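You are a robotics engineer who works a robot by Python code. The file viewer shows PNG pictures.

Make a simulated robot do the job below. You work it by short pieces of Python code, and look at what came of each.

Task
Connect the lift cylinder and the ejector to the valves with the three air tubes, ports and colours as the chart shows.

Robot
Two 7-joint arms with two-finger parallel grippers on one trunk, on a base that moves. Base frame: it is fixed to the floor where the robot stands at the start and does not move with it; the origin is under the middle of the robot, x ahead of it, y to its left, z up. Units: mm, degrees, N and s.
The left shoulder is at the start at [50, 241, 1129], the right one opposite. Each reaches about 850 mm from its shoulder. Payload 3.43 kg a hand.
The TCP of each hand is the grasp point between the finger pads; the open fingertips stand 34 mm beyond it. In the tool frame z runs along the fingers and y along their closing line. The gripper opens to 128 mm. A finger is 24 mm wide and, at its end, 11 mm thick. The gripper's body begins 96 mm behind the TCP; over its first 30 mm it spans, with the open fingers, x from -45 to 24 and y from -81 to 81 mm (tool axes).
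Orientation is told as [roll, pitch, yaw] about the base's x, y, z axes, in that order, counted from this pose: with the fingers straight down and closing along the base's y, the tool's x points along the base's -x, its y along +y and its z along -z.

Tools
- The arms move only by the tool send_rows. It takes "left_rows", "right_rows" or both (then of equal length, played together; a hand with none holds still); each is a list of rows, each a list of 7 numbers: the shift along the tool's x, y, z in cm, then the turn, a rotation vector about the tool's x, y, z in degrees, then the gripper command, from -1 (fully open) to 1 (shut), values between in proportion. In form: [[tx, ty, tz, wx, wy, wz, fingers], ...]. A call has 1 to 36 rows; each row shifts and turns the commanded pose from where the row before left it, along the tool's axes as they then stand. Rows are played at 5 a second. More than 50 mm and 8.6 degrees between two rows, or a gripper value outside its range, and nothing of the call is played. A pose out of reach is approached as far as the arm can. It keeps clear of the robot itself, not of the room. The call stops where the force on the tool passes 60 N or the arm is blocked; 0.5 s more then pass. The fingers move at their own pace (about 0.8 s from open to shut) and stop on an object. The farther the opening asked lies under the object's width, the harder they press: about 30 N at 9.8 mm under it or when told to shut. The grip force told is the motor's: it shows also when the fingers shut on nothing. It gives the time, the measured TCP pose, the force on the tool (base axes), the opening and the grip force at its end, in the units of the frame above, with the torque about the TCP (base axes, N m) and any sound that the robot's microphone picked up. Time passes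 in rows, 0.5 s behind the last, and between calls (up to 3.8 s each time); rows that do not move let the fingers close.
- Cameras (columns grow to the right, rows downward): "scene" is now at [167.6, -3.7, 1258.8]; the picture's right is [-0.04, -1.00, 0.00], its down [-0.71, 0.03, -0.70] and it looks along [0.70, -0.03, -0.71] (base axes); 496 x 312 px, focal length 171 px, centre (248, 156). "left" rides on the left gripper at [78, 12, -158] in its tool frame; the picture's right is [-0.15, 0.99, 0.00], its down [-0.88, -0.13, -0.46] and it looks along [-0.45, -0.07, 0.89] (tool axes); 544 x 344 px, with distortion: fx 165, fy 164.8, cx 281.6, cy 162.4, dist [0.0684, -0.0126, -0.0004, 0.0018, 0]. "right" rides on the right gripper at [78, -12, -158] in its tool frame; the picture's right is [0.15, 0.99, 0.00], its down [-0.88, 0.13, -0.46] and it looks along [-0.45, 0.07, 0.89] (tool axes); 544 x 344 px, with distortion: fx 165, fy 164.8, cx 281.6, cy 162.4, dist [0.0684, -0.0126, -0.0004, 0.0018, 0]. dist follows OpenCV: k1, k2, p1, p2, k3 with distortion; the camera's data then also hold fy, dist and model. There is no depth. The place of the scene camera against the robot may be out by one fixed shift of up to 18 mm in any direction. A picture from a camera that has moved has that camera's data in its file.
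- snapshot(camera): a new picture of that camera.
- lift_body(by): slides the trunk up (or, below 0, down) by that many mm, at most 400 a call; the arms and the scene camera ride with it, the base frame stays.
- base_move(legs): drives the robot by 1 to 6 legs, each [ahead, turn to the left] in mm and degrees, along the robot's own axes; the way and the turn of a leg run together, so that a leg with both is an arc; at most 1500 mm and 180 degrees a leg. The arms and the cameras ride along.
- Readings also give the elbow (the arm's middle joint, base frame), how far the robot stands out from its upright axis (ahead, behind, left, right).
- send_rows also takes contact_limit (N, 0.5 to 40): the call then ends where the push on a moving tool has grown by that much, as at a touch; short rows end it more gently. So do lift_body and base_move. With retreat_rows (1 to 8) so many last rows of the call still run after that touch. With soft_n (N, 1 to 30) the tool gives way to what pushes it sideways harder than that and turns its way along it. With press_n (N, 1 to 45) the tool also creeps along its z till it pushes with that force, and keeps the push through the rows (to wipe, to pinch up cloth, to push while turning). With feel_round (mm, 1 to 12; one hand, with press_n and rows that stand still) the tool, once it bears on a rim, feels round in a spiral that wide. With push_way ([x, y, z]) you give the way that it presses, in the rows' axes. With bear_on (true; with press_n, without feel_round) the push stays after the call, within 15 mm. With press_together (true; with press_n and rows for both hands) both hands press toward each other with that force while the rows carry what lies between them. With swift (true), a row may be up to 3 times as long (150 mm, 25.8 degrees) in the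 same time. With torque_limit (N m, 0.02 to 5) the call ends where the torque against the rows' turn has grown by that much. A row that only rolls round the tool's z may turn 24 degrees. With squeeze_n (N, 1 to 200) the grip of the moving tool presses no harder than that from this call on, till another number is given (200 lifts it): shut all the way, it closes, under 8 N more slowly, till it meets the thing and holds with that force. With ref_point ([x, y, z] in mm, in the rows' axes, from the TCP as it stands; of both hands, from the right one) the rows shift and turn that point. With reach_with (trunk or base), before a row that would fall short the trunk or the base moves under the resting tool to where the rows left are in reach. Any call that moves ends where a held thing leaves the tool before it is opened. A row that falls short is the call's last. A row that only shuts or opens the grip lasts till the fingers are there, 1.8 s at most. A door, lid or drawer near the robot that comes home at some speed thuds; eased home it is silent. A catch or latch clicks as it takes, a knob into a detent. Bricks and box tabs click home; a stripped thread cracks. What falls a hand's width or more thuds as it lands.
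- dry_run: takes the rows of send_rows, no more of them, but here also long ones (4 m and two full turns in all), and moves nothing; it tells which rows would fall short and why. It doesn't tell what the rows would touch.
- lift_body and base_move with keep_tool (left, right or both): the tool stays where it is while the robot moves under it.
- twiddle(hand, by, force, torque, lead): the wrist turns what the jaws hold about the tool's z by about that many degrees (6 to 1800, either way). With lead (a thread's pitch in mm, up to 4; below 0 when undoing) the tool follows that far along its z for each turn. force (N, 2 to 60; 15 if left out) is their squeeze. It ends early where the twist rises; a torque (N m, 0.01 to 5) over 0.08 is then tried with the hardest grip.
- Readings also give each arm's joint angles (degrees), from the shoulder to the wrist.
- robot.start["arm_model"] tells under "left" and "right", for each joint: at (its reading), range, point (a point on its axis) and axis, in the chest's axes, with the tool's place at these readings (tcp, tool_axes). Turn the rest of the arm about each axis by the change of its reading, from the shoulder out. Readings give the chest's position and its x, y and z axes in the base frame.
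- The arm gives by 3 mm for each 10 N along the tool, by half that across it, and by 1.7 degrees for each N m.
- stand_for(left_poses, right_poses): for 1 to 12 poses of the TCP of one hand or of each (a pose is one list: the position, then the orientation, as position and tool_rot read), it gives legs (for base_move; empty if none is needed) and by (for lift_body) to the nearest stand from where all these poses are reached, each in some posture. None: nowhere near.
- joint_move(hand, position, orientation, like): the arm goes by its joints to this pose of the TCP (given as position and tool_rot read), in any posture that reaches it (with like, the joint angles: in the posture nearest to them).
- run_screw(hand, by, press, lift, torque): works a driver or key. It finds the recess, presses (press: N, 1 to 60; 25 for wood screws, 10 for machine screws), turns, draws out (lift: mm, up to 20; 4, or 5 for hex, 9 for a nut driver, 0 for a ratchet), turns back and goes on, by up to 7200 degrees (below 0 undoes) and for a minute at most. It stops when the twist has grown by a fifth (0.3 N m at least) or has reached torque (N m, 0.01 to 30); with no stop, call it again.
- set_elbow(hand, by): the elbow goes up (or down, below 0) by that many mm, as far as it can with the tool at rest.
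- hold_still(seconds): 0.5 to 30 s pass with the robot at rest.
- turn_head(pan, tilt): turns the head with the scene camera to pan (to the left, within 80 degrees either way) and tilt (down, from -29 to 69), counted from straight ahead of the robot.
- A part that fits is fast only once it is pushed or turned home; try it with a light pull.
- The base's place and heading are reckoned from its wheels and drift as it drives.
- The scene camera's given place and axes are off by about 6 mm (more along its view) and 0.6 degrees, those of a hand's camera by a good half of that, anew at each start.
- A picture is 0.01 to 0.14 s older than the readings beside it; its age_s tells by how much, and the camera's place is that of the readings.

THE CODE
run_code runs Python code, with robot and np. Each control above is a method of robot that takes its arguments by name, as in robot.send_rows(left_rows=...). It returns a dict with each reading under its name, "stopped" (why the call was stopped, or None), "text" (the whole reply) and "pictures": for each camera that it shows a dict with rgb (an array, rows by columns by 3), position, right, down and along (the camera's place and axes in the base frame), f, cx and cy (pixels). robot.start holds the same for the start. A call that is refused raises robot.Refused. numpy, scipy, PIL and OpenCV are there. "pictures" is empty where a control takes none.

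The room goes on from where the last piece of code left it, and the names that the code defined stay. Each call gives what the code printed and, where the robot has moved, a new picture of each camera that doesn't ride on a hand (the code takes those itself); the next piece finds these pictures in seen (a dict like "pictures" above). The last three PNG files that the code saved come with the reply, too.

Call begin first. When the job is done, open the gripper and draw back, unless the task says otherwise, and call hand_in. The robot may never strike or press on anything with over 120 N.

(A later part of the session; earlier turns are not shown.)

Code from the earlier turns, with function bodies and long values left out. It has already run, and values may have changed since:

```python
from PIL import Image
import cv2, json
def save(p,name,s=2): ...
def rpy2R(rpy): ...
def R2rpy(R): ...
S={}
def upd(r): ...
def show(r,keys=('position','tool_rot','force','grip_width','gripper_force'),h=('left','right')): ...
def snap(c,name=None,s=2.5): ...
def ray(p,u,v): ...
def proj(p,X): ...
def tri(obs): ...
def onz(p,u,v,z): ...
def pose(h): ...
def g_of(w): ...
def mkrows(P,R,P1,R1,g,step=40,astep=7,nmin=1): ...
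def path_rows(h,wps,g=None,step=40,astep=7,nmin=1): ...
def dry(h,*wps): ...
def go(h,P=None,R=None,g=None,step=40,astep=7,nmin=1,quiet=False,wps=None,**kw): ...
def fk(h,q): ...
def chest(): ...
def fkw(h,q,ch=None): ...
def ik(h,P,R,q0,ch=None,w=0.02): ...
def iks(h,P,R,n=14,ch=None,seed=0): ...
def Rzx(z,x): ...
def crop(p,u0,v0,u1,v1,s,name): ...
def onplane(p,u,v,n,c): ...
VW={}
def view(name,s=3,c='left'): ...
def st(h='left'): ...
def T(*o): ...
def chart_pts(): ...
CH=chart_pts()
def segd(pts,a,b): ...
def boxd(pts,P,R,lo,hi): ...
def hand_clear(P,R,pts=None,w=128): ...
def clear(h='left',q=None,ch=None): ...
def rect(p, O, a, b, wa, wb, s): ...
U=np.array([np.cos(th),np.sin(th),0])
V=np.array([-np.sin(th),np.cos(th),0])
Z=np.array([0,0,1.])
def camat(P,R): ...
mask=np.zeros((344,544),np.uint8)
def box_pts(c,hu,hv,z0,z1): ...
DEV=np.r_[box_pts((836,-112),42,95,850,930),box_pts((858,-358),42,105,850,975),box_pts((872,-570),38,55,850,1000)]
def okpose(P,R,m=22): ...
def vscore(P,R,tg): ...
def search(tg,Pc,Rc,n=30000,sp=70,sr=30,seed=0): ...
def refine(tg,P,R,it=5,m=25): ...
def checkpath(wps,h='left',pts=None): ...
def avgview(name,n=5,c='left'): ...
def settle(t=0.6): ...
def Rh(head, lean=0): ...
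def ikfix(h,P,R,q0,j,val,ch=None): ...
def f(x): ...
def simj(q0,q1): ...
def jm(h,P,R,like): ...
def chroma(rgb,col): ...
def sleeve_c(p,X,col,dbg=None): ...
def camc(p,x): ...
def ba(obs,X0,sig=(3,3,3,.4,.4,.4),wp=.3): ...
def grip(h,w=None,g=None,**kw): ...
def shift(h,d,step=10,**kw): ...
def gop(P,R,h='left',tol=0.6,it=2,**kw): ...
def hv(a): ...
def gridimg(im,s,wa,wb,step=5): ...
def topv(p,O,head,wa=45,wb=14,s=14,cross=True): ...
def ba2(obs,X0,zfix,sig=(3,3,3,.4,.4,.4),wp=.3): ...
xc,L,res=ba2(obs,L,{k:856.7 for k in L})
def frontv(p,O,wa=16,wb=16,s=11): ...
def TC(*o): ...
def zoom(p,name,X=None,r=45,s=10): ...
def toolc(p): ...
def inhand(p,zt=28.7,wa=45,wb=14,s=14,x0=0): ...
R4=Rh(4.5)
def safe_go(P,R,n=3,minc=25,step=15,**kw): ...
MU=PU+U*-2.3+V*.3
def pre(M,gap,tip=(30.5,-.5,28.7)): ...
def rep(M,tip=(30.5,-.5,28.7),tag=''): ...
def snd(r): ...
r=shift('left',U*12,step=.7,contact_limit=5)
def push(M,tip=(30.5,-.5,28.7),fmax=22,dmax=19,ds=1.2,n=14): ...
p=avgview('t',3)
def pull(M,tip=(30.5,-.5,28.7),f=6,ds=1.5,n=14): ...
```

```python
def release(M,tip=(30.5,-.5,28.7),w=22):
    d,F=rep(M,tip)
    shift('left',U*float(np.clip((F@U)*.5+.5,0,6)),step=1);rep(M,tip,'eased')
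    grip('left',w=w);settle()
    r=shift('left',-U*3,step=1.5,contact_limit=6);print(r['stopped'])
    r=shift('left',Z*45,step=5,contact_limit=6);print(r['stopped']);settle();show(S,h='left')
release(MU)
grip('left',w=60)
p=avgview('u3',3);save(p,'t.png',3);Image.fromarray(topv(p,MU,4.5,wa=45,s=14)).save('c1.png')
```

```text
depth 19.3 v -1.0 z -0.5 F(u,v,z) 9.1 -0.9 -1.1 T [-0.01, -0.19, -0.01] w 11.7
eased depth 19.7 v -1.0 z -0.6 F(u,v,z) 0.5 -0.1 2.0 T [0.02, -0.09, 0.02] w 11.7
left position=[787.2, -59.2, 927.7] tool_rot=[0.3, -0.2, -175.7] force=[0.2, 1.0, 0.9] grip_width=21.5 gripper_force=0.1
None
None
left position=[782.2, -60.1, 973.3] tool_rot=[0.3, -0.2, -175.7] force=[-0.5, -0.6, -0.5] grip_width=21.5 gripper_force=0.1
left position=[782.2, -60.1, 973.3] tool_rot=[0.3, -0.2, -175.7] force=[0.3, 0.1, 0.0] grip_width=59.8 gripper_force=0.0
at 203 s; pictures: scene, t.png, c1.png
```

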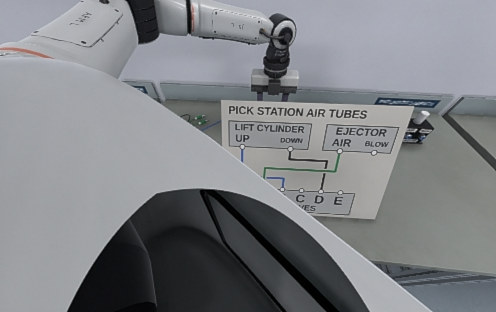

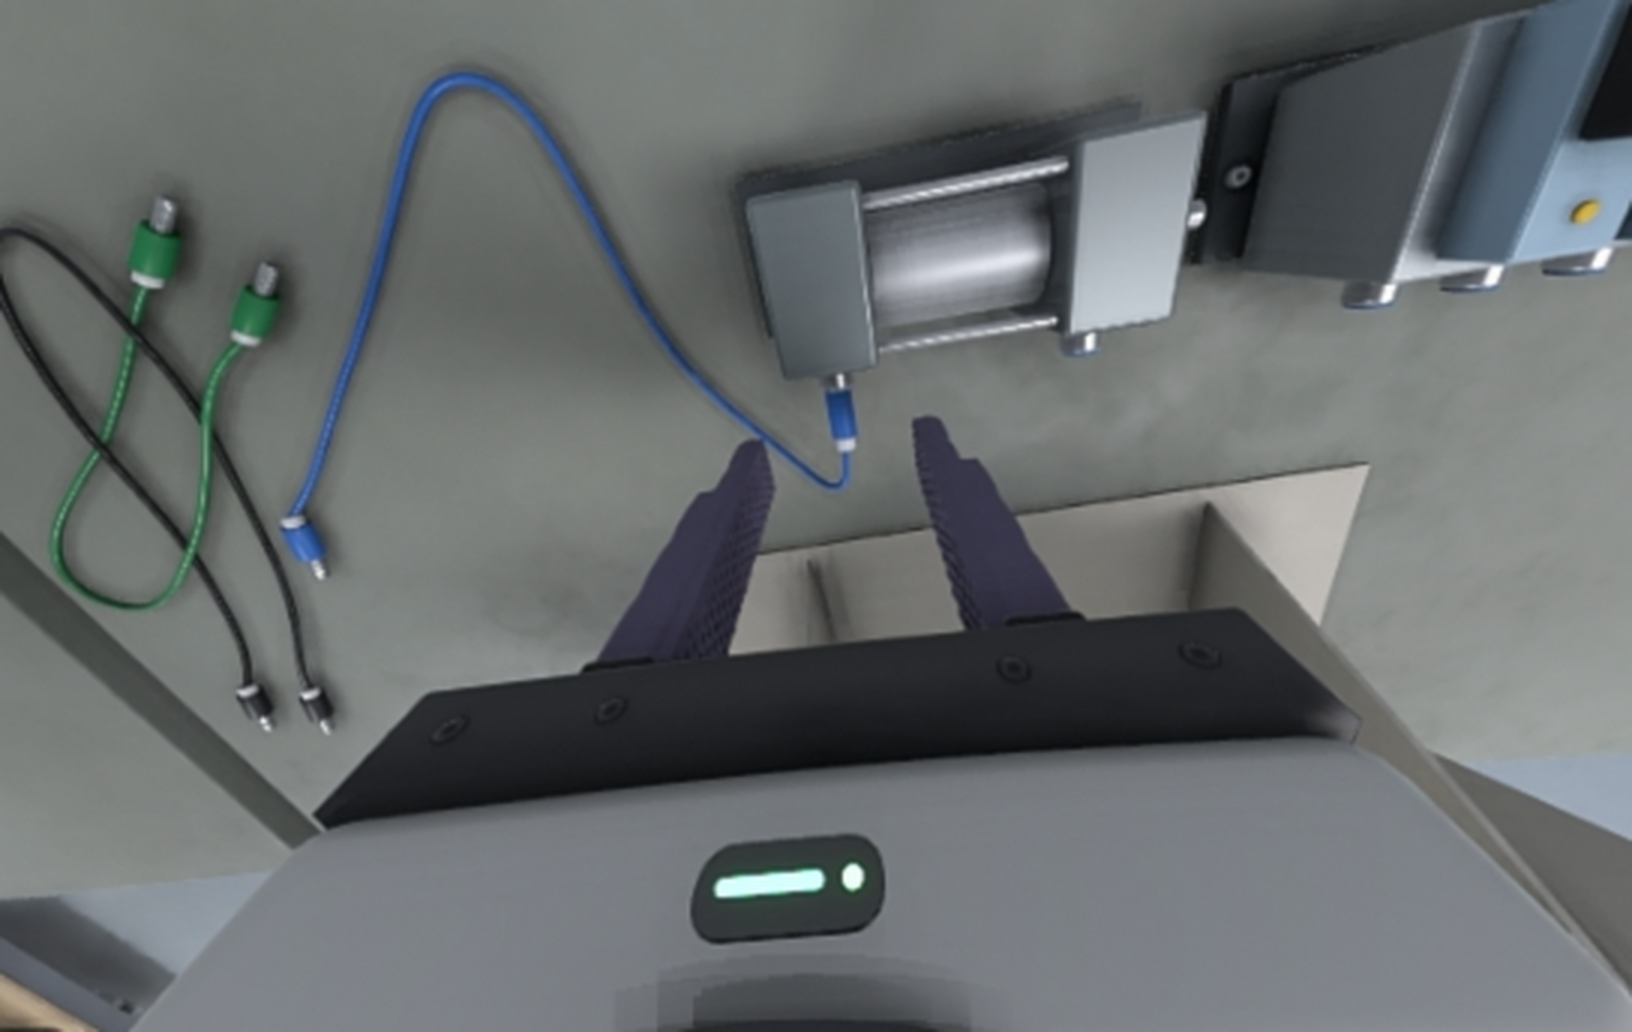

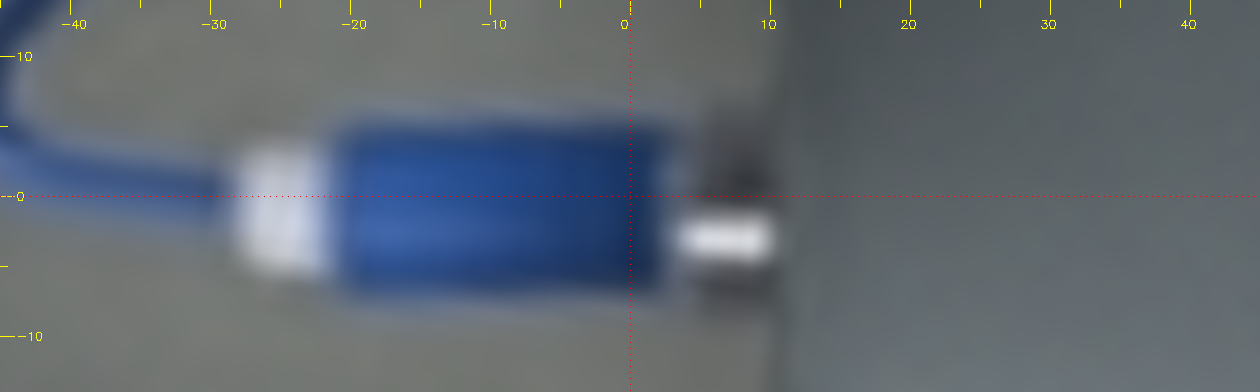

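```python
pr_=snap('right');Pr_,Rr_=pose('right')
CPr=np.array([78.,-12,-158]);CRr=Rr_.T@np.stack([pr_['right'],pr_['down'],pr_['along']],1)
maskr=cv2.warpAffine(mask,np.array([[-1,0,563.],[0,1,0]]),(544,344))
def camatr(P,R):
    q={k:pr_[k] for k in('f','fy','cx','cy','dist')};q['position']=np.array(P)+R@CPr;q['right'],q['down'],q['along']=(R@CRr).T;return q
def los(c,tg): return min(segd(CH,c,t) for t in tg)>8
def vscore_r(P,R,tg):
    q=camatr(P,R);d=np.array(tg)-q['position']
    if (d@q['along']).min()<20: return 0
    uv=proj(q,tg)
    if uv.min()<12 or uv[:,0].max()>532 or uv[:,1].max()>332: return 0
    if maskr[uv[:,1].astype(int),uv[:,0].astype(int)].any(): return 0
    n=np.linalg.norm(d,axis=1);return float(((d@U)/n**2).min()*165)
sh=fkw('right',S['right_joint angles'])[2][1];print(sh)
def okr(P,R,m=40):
    W=P-R[:,2]*236
    return np.linalg.norm(W-sh)<580 and W[2]>1000 and okpose(P,R,m) and segd(CH,W,sh)>110
tgv=np.array([[832,-322,915],[835,-360,915],[838,-396,915],[840,-432,915],[825,-360,895]])
rng=np.random.default_rng(0);out=[]
for i in range(40000):
    P=np.array([770,-480,1000])+rng.normal(0,60,3);R=Rzx(np.array([1,0.1,-.3])+rng.normal(0,.3,3),rng.normal(0,1,3))
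    s=vscore_r(P,R,tgv)
    if s>0.3: out.append((s,P,R))
out.sort(key=lambda x:-x[0]);res=[]
for s,P,R in out:
    if okr(P,R) and los(camatr(P,R)['position'],tgv):
        res.append((s,P,R));q,e=ik('right',P,R,np.array(S['right_joint angles']));print(round(s,2),P,R[:,2].round(2).tolist(),R[:,0].round(2).tolist(),camatr(P,R)['position'],round(e),q,fkw('right',q)[2][3])
        if len(res)>=10:break
```

```text
[  53.5 -276.2 1228.3]
0.48 [ 728.9 -479.3 1010.7] [0.96, 0.29, -0.0] [-0.24, 0.81, -0.54] [ 560.3 -468.1  959.2] 0 [  80.    18.2 -120.5   51.2 -110.8  -37.1  -93.3] [ 247.3 -510.9 1166.4]
0.48 [ 711.5 -483.9  991.6] [0.97, 0.17, -0.15] [-0.22, 0.89, -0.41] [ 539.9 -446.5  972.4] 0 [  77.9   26.1 -109.2   65.7 -100.8  -18.5 -104.8] [ 213.2 -534.2 1161.8]
0.47 [ 754.  -497.2  988.2] [0.99, 0.08, -0.12] [-0.14, 0.34, -0.93] [ 587.1 -494.9  930.7] 0 [  73.3   17.6 -102.6   51.9 -103.3  -16.8 -149.5] [ 245.4 -503.  1137.7]
0.47 [ 729.6 -469.3  981.2] [0.87, 0.2, -0.45] [-0.26, 0.96, -0.08] [ 566.6 -427.9 1035.2] 0 [  97.    12.4 -138.5   60.7 -114.1  -14.5  -44.1] [ 272.5 -495.3 1250.8]
0.46 [ 721.7 -500.1  966.8] [0.96, 0.15, -0.22] [-0.26, 0.73, -0.64] [ 548.5 -475.3  942.4] 0 [  79.    22.  -114.5   58.  -107.2  -18.5 -109.5] [ 231.7 -522.4 1164. ]
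0.46 [ 709.4 -484.   980.5] [0.98, 0.18, -0.11] [-0.15, 0.95, 0.28] [ 541.6 -436.2 1008.1] 0 [  78.7   24.  -115.9   62.7  -99.   -26.2  -61.8] [ 222.1 -528.6 1162.7]
0.46 [ 685.6 -491.7  982.4] [0.99, 0.1, -0.08] [-0.1, 0.99, 0.01] [ 520.2 -429.9  983.4] 0 [  76.5   29.5 -112.3   72.   -82.4  -26.9  -98.5] [ 195.6 -542.8 1156. ]
0.46 [ 723.7 -476.8 1029.5] [1.0, 0.05, -0.05] [-0.03, 0.96, 0.29] [ 562.7 -406.5 1048. ] 0 [  83.3   23.5 -116.    71.3  -64.1  -28.2  -92.8] [ 228.  -529.6 1185.5]
0.46 [ 726.7 -517.1  978.5] [0.94, 0.03, -0.34] [-0.25, 0.75, -0.62] [ 556.  -471.8  975. ] 0 [  74.3   24.6  -95.2   62.4 -138.3    3.6  -89.4] [ 217.7 -527.3 1147.9]
0.46 [ 741.8 -479.2 1006.5] [0.93, 0.25, -0.26] [-0.29, 0.95, -0.12] [ 569.3 -446.8 1026.1] 0 [  90.2   15.5 -129.8   54.8 -113.3  -23.4  -55.4] [ 262.3 -505.8 1216.3]
at 203 s; pictures: none, as the robot has not moved
```

```python
Prr=np.array([745,-490,1000.]);Rrr=Rzx([.95,.22,-.2],[-.26,.85,-.42]);print(vscore_r(Prr,Rrr,tgv),hand_clear(Prr,Rrr),hand_clear(Prr,Rrr,DEV))
Pr0,Rr0=pose('right')
wr=[([400,-560,1080],Rzx([.6,0,-.8],[0,1,0])),([600,-530,1030],Rrr),(Prr,Rrr)]
checkpath(wr,'right');dry('right',*wr)
```

```text
0.478688845137029 {'fing': 92, 'body': 72, 'cam': 41, 'wrist': 103} {'fing': 52, 'body': 169, 'cam': 227, 'wrist': 193}
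{'fing': 92, 'body': 72, 'cam': 41, 'wrist': 103, 'fore': 137, 'upper': 349, 'dev_fing': 52, 'dev_body': 169, 'dev_cam': 227, 'dev_wrist': 193, 'elbowz': 1190, 'ikok': 0} [  84.7   16.6 -122.5   51.7 -115.4  -23.6  -77.5]
every row is in reach
at 203 s; pictures: scene
```

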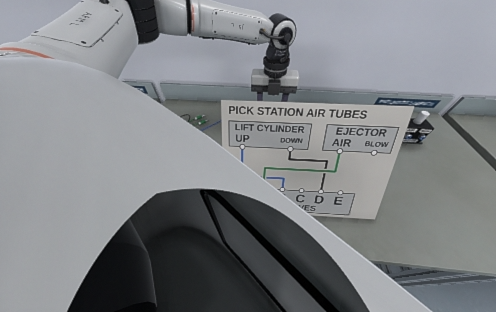

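```python
r=go('right',wps=wr[:2],step=30,astep=6);st('right')
r=go('right',Prr,Rrr,step=15);st('right');settle();show(S)
p=avgview('r1',8,'right');save(p,'t.png',3)
Image.fromarray(rect(p,[843,-440,905],-V,Z,200,60,4)).save('c1.png')
```

```text
right position=[600.4, -528.7, 1031.9] tool_rot=[77.5, -25.2, -71.3] force=[-0.3, -0.8, -0.1] grip_width=127.9 gripper_force=0.1
q [91.8, 47.1, -120.8, 87.3, -114.9, -20.1, -91.1] elbow [113.1, -581.3, 1224.6] chest z 1226.1
right position=[743.0, -491.0, 998.3] tool_rot=[76.8, -24.9, -71.4] force=[0.0, -0.4, -0.1] grip_width=127.9 gripper_force=0.0
q [84.9, 17.0, -122.4, 52.3, -115.6, -23.1, -77.5] elbow [256.7, -510.1, 1187.3] chest z 1226.1
left position=[782.0, -60.0, 973.7] tool_rot=[0.3, -0.2, -175.7] force=[-0.5, -0.8, 0.6] grip_width=59.8 gripper_force=0.1
right position=[742.8, -491.2, 998.3] tool_rot=[76.8, -24.9, -71.5] force=[0.2, 0.0, -0.3] grip_width=127.9 gripper_force=0.0
at 211 s; pictures: scene, t.png, c1.png
```

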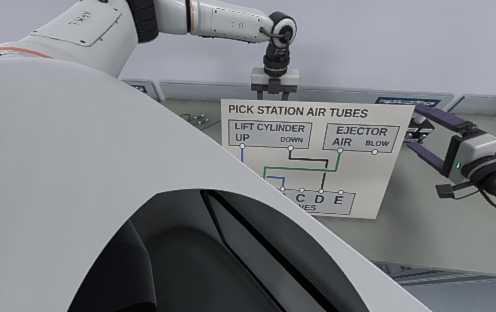

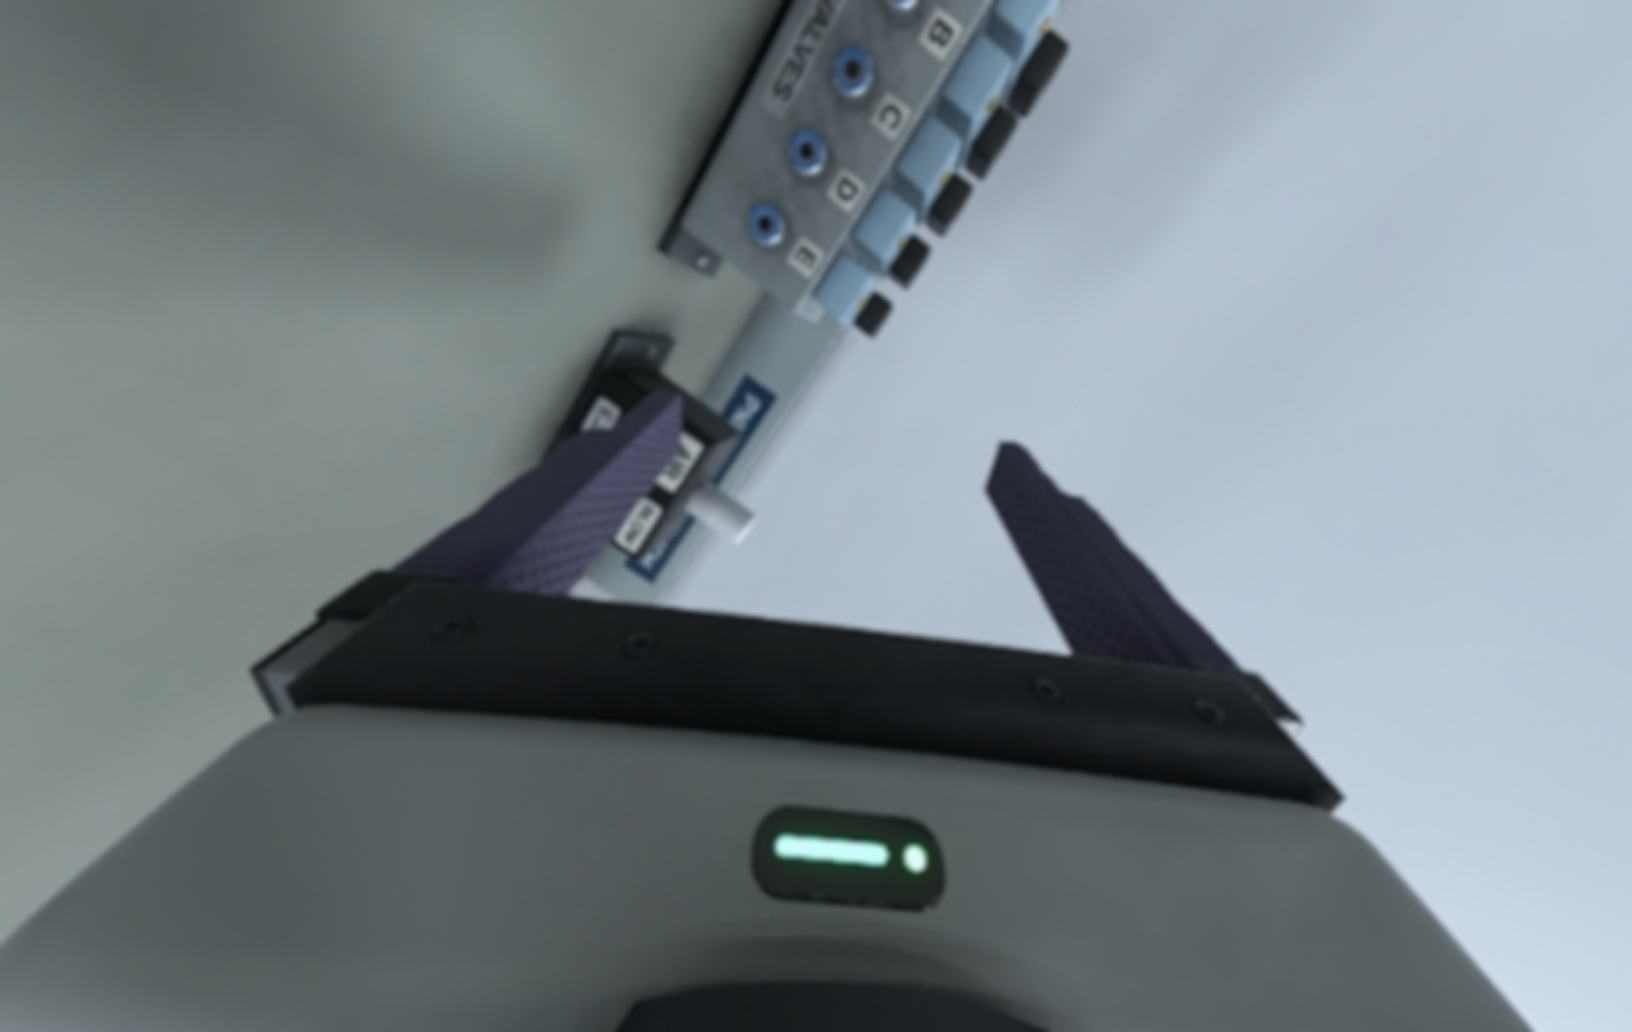

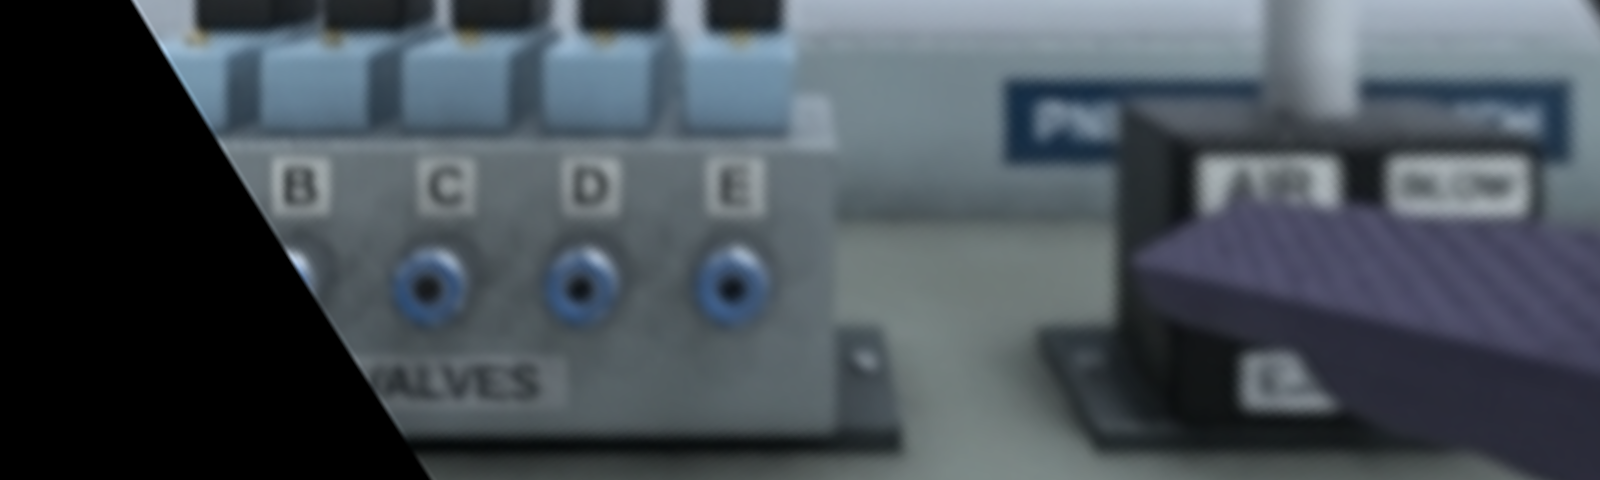

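```python
grip('right',w=10);settle()
p=avgview('r2',6,'right')
Image.fromarray(gridimg(rect(p,[831,-470,900],-V,Z,160,55,5),5,160,55)).save('c1.png')
r=go('right',[600,-530,1030],Rrr,step=25)
r=go('right',wps=[wr[0],(Pr0,Rr0)],step=30,astep=6);st('right')
grip('right',g=-1.);
```

```text
right position=[742.7, -491.3, 998.2] tool_rot=[76.8, -24.9, -71.5] force=[0.0, -0.3, 0.2] grip_width=9.1 gripper_force=0.1
right position=[602.1, -529.7, 1028.5] tool_rot=[77.4, -25.2, -71.5] force=[-0.7, 0.5, -1.2] grip_width=9.1 gripper_force=0.1
right position=[175.5, -470.0, 1100.0] tool_rot=[0.1, 0.6, -125.3] force=[-0.5, -0.1, -0.2] grip_width=9.1 gripper_force=0.0
q [138.6, 88.1, -111.8, 138.6, -68.1, 105.7, -36.4] elbow [-101.3, -543.3, 1243.9] chest z 1228.6
right position=[176.0, -469.9, 1100.1] tool_rot=[-0.3, 0.5, -125.3] force=[-0.1, 0.3, -0.1] grip_width=127.5 gripper_force=0.0
at 220 s; pictures: scene, c1.png
```

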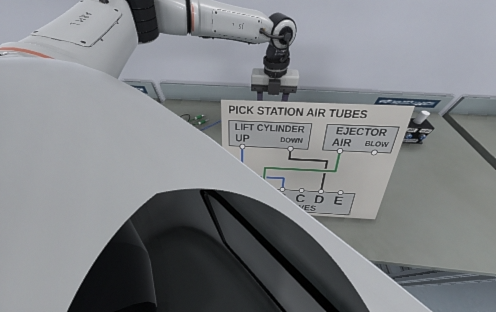

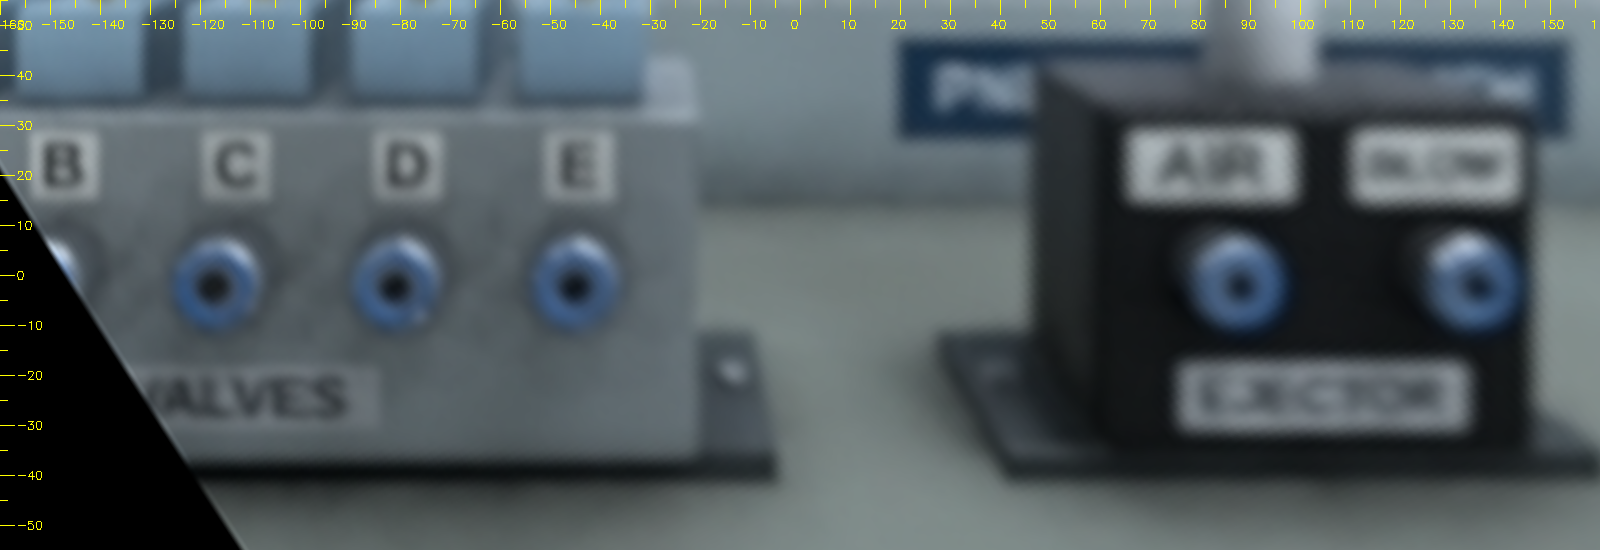

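```python
print('A',TC(('u1',1505,205),('u3',1369,306),('v4',917,328),('v8',1613,102),('v1',1290,305)))
grip('left',w=28)
safe_go([765,-20,985],R4,1) and safe_go([775,150,975],R4,2)
wp=[([775,160,975],Rh(-90)),([740,200,960],Rh(-175)),([709,215,925],Rh(165))]
checkpath(wp)
r=go('left',wps=wp,step=25,astep=7);settle();st()
p=avgview('t',3);save(p,'t.png',3)
Image.fromarray(topv(p,L['b2'],165,wb=20)).save('c1.png')
```

```text
A (array([ 816.4, -279.1,  900.9]), [1.6, 0.3, 0.4, 1.7, 1.8])
left position=[781.9, -60.3, 973.6] tool_rot=[0.3, -0.2, -175.7] force=[0.0, -0.7, 0.6] grip_width=27.7 gripper_force=0.1
[765.7, -18.8, 983.6] [-0.5, 0.1, -0.4] {'fing': 93, 'body': 78, 'cam': 159, 'wrist': 81, 'fore': 89, 'upper': 158} elb [617.4, 237.6, 1272.3]
[769.0, 65.5, 980.2] [0.0, 0.1, -0.6] {'fing': 105, 'body': 90, 'cam': 174, 'wrist': 94, 'fore': 103, 'upper': 192} elb [578.8, 297.5, 1255.2]
[775.5, 150.1, 975.5] [-0.1, 0.3, 0.3] {'fing': 146, 'body': 110, 'cam': 193, 'wrist': 128, 'fore': 139, 'upper': 217} elb [544.4, 341.7, 1235.6]
{'fing': 113, 'body': 85, 'cam': 68, 'wrist': 129, 'fore': 133, 'upper': 217, 'dev_fing': 90, 'dev_body': 163, 'dev_cam': 195, 'dev_wrist': 220, 'elbowz': 1207, 'ikok': 0} [ 106.4  102.1 -115.8  106.7  -96.1   81.6 -154.1]
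left position=[708.1, 215.9, 924.9] tool_rot=[-0.1, -0.1, -15.1] force=[0.3, 0.5, 0.3] grip_width=27.7 gripper_force=0.1
q [110.7, 102.9, -118.4, 107.0, -96.8, 83.4, -154.2] elbow [469.6, 392.4, 1195.0] chest z 1224.9
at 233 s; pictures: scene, t.png, c1.png
```

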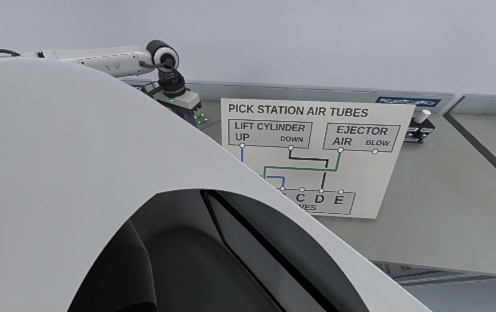

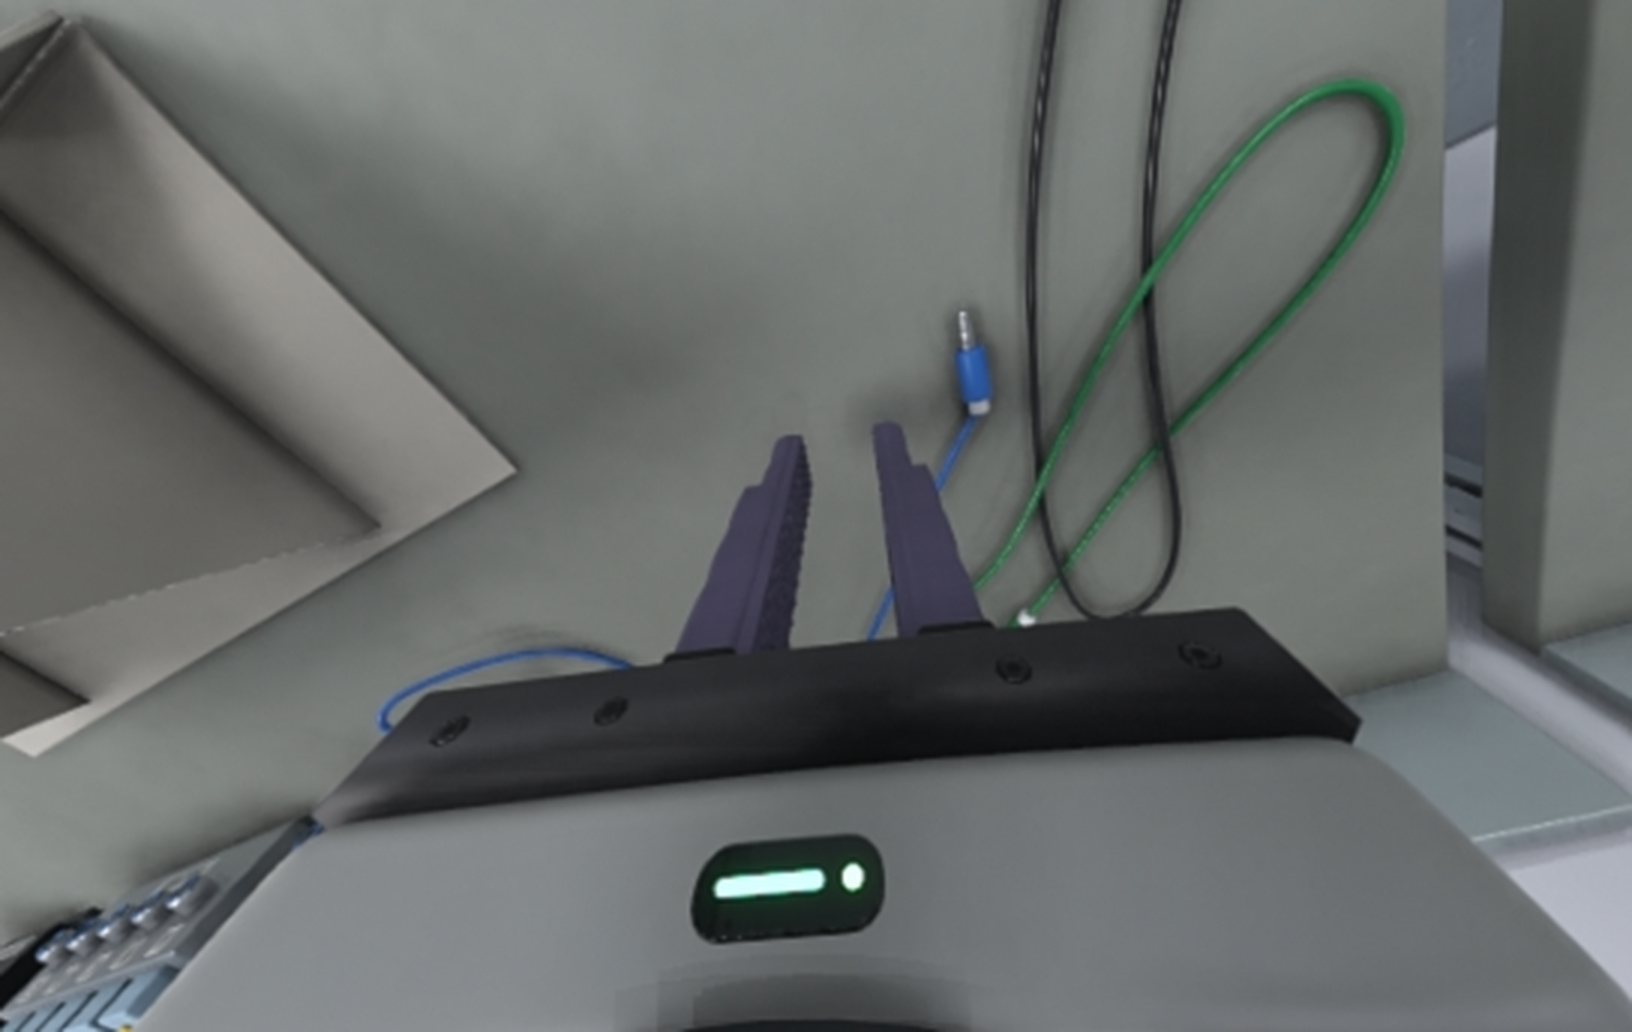

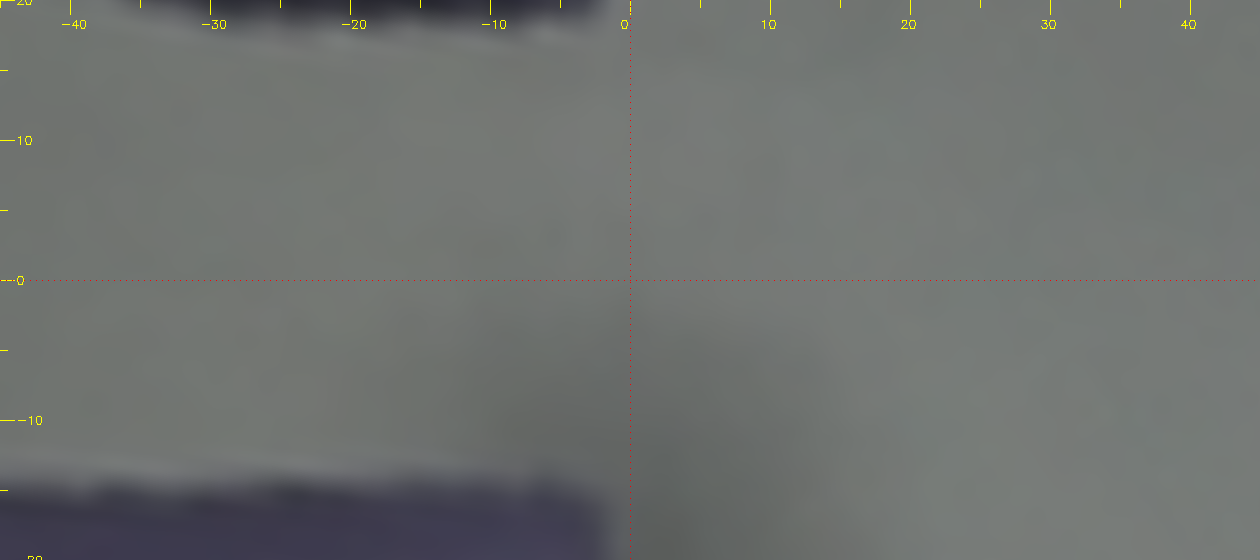

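```python
def locate(p,tip,nut,z=856.7):
    q=camc(p,xc);a=onz(q,tip[0]/3,tip[1]/3,z);b=onz(q,nut[0]/3,nut[1]/3,z);d=a-b
    hd=np.degrees(np.arctan2(d[1],d[0]));print('len',np.linalg.norm(d).round(1),'head',hd.round(1));return b+hv(hd)*15.3,hd
C,hd=locate(VW['t'],(962,311),(980,407));print(C)
def hover(C,hd,dz=22,back=2.5):
    Pg=C-hv(hd)*back;Pg[2]=885.4
    gop(Pg+[0,0,dz],Rh(hd),step=15);st();p=avgview('t',3)
    Image.fromarray(topv(p,C,hd,wb=35)).save('c1.png');return p
p=hover(C,hd,30)
```

```text
len 44.0 head 174.2
[709.5 280.8 856.7]
left position=[712.1, 280.1, 914.3] tool_rot=[0.2, -0.1, -5.4] force=[-0.7, -0.5, -0.1] grip_width=27.7 gripper_force=0.1
q [112.1, 109.1, -118.9, 100.6, -98.7, 83.6, -156.5] elbow [441.0, 406.0, 1186.8] chest z 1227.8
at 238 s; pictures: scene, c1.png
```

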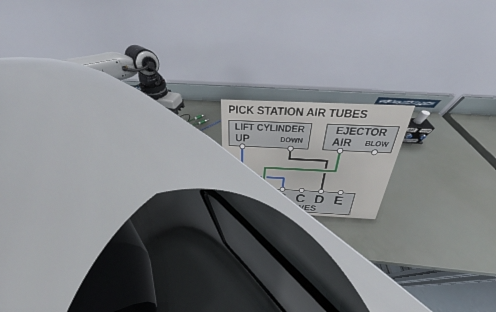

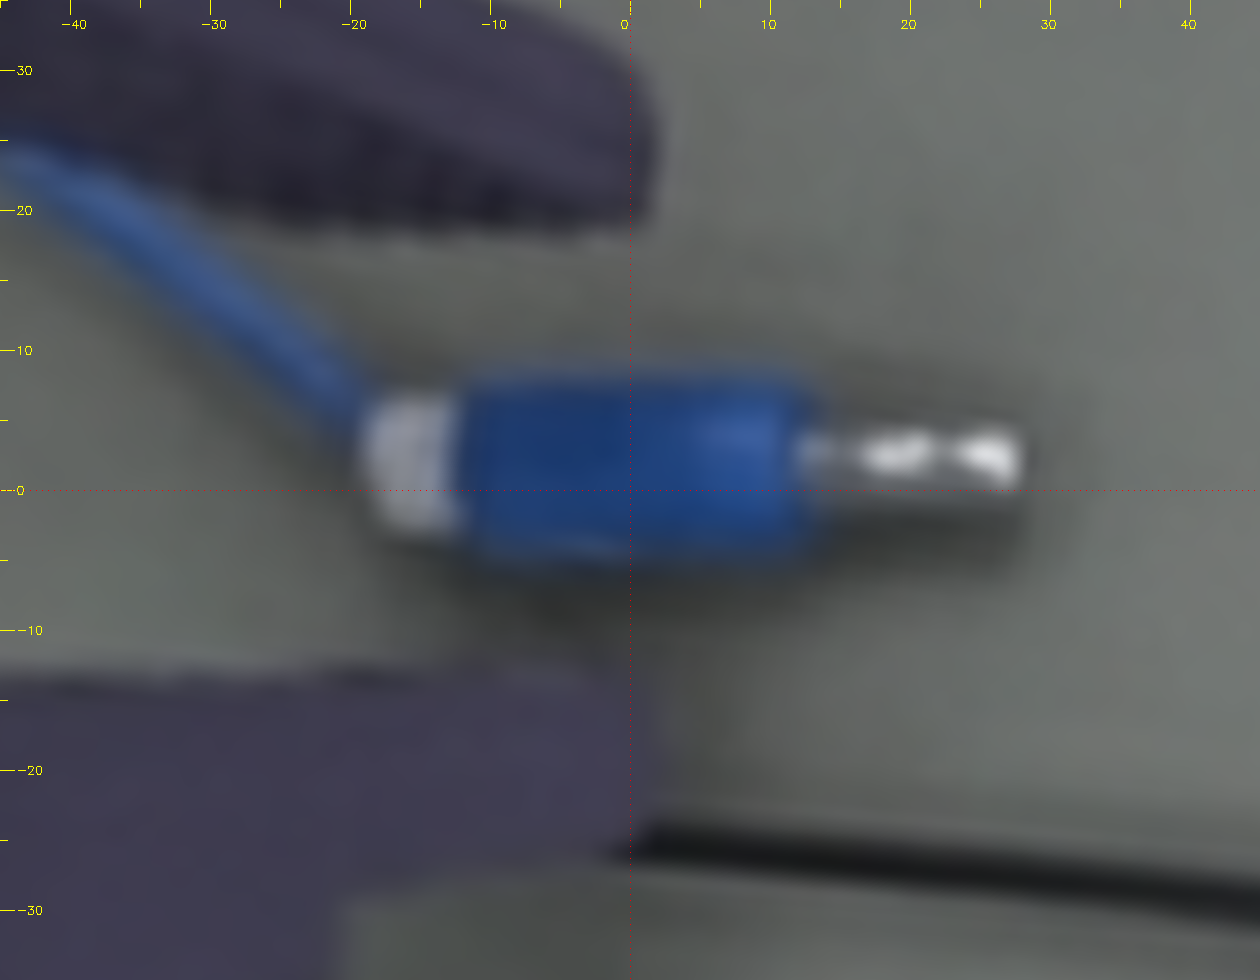

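```python
def take(C,hd,w=24,back=2.5,lift=40):
    grip('left',w=w)
    Pg=C-hv(hd)*back;Pg[2]=885.4
    r=gop(Pg+[0,0,17],Rh(hd),step=6)
    r=gop(Pg,Rh(hd),step=1.5,contact_limit=4)
    if r['stopped']: return
    avgview('pre',3)
    grip('left',g=1.);settle();show(S,h='left')
    p0=avgview('held0',3);print('z at grip',toolc(p0)[0][2],p0['P'][2])
    r=shift('left',[0,0,lift],step=8);settle();show(S,h='left')
    p1=avgview('held1',3)
    Image.fromarray(np.vstack([inhand(VW[n]) for n in('pre','held0','held1')])).save('c1.png')
C=C+hv(hd+90)*1.8
take(C,hd,w=22)
```

```text
left position=[712.1, 280.1, 914.3] tool_rot=[0.2, -0.1, -5.4] force=[-0.3, -0.1, -0.5] grip_width=21.9 gripper_force=0.0
left position=[710.7, 279.0, 902.2] tool_rot=[0.2, -0.1, -5.2] force=[0.4, -0.1, 0.2] grip_width=21.9 gripper_force=0.1
left position=[711.8, 279.3, 886.9] tool_rot=[0.0, -0.3, -5.7] force=[-0.4, -0.2, -0.1] grip_width=21.9 gripper_force=0.0
left position=[711.8, 279.3, 886.8] tool_rot=[0.0, -0.3, -5.7] force=[0.3, -0.6, -0.1] grip_width=11.6 gripper_force=30.6
left position=[711.8, 279.3, 886.8] tool_rot=[0.0, -0.3, -5.7] force=[0.4, -0.2, -0.3] grip_width=11.6 gripper_force=30.0
z at grip 887.0188101676226 886.8
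left position=[711.4, 279.0, 925.9] tool_rot=[0.0, -0.3, -5.7] force=[0.6, -0.3, -0.1] grip_width=11.6 gripper_force=30.4
at 253 s; pictures: scene, c1.png
```

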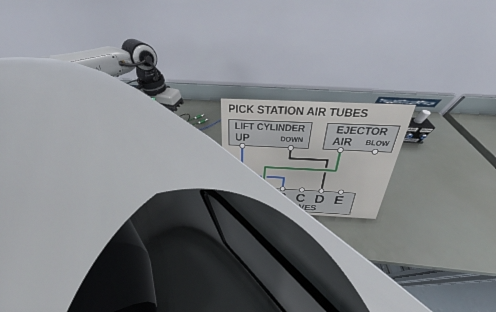

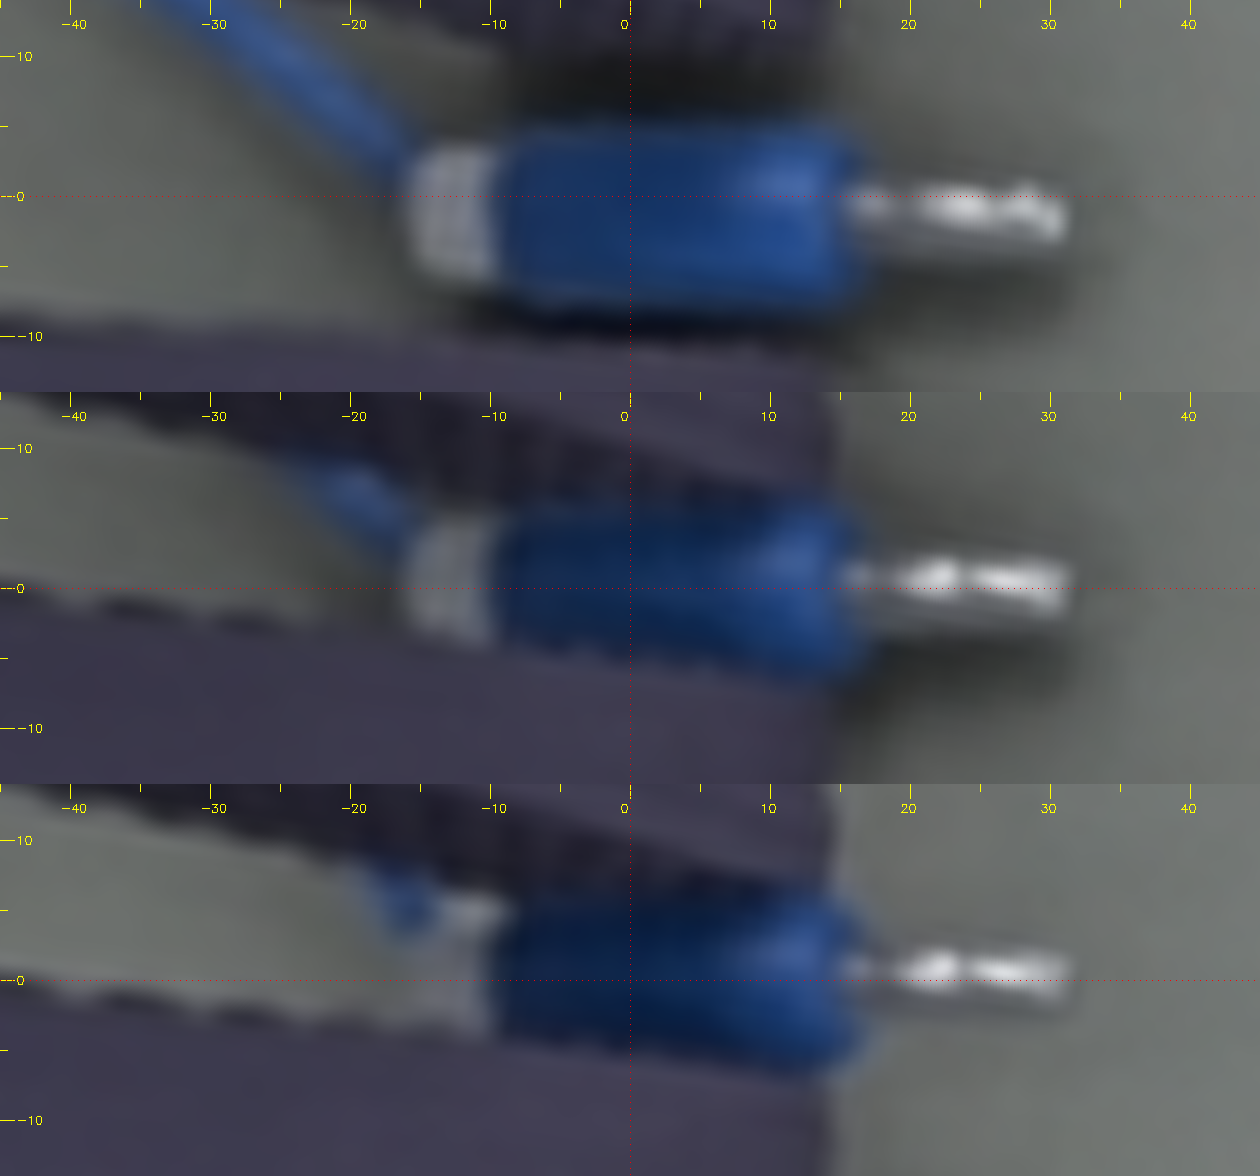

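```python
shift('left',[0,0,-33],step=6);r=shift('left',[0,0,-9],step=.7,contact_limit=2.5);print(r['stopped']);settle();show(S,h='left')
grip('left',w=20);settle()
def tozs(zt=885.2,n=5):
    for i in range(n):
        p=view('t',0);z=(toolc(p)[0][2]+p['P'][2])/2;print('z %.1f'%z,S['left_force'])
        if abs(z-zt)<.45:break
        r=shift('left',[0,0,zt-z],step=.6,contact_limit=3);settle(.6)
        if r['stopped']:print('touch')
    return z
z=tozs()
avgview('pre',3);grip('left',g=1.);settle();p0=avgview('held0',3);zg=(toolc(p0)[0][2]+p0['P'][2])/2;print(zg)
r=shift('left',[0,0,40],step=8);settle();show(S,h='left');p1=avgview('held1',3)
Image.fromarray(np.vstack([inhand(VW[n],zg-856.7) for n in('pre','held0','held1')])).save('c1.png')
```

```text
stopped in row 13 (left hand): the force on the tool changed by as much as was asked; the commanded pose now lies on the row's line, as far along as the tool got
left position=[712.1, 278.8, 884.3] tool_rot=[-0.1, -0.3, -5.7] force=[0.7, -0.1, 0.6] grip_width=11.6 gripper_force=29.9
left position=[712.1, 278.8, 884.3] tool_rot=[-0.1, -0.3, -5.7] force=[-1.4, 0.4, -0.3] grip_width=19.7 gripper_force=0.0
z 885.9 [-0.3, -0.1, -1.0]
z 884.5 [0.5, 0.6, 0.2]
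z 885.2 [0.4, -0.2, -0.4]
left position=[710.7, 278.3, 885.0] tool_rot=[-0.1, -0.3, -5.7] force=[0.2, 0.1, 0.6] grip_width=11.3 gripper_force=29.4
885.1334829325451
left position=[713.1, 278.2, 924.7] tool_rot=[-0.1, -0.3, -5.7] force=[-0.1, 0.1, -0.1] grip_width=11.3 gripper_force=29.4
at 266 s; pictures: scene, c1.png
```

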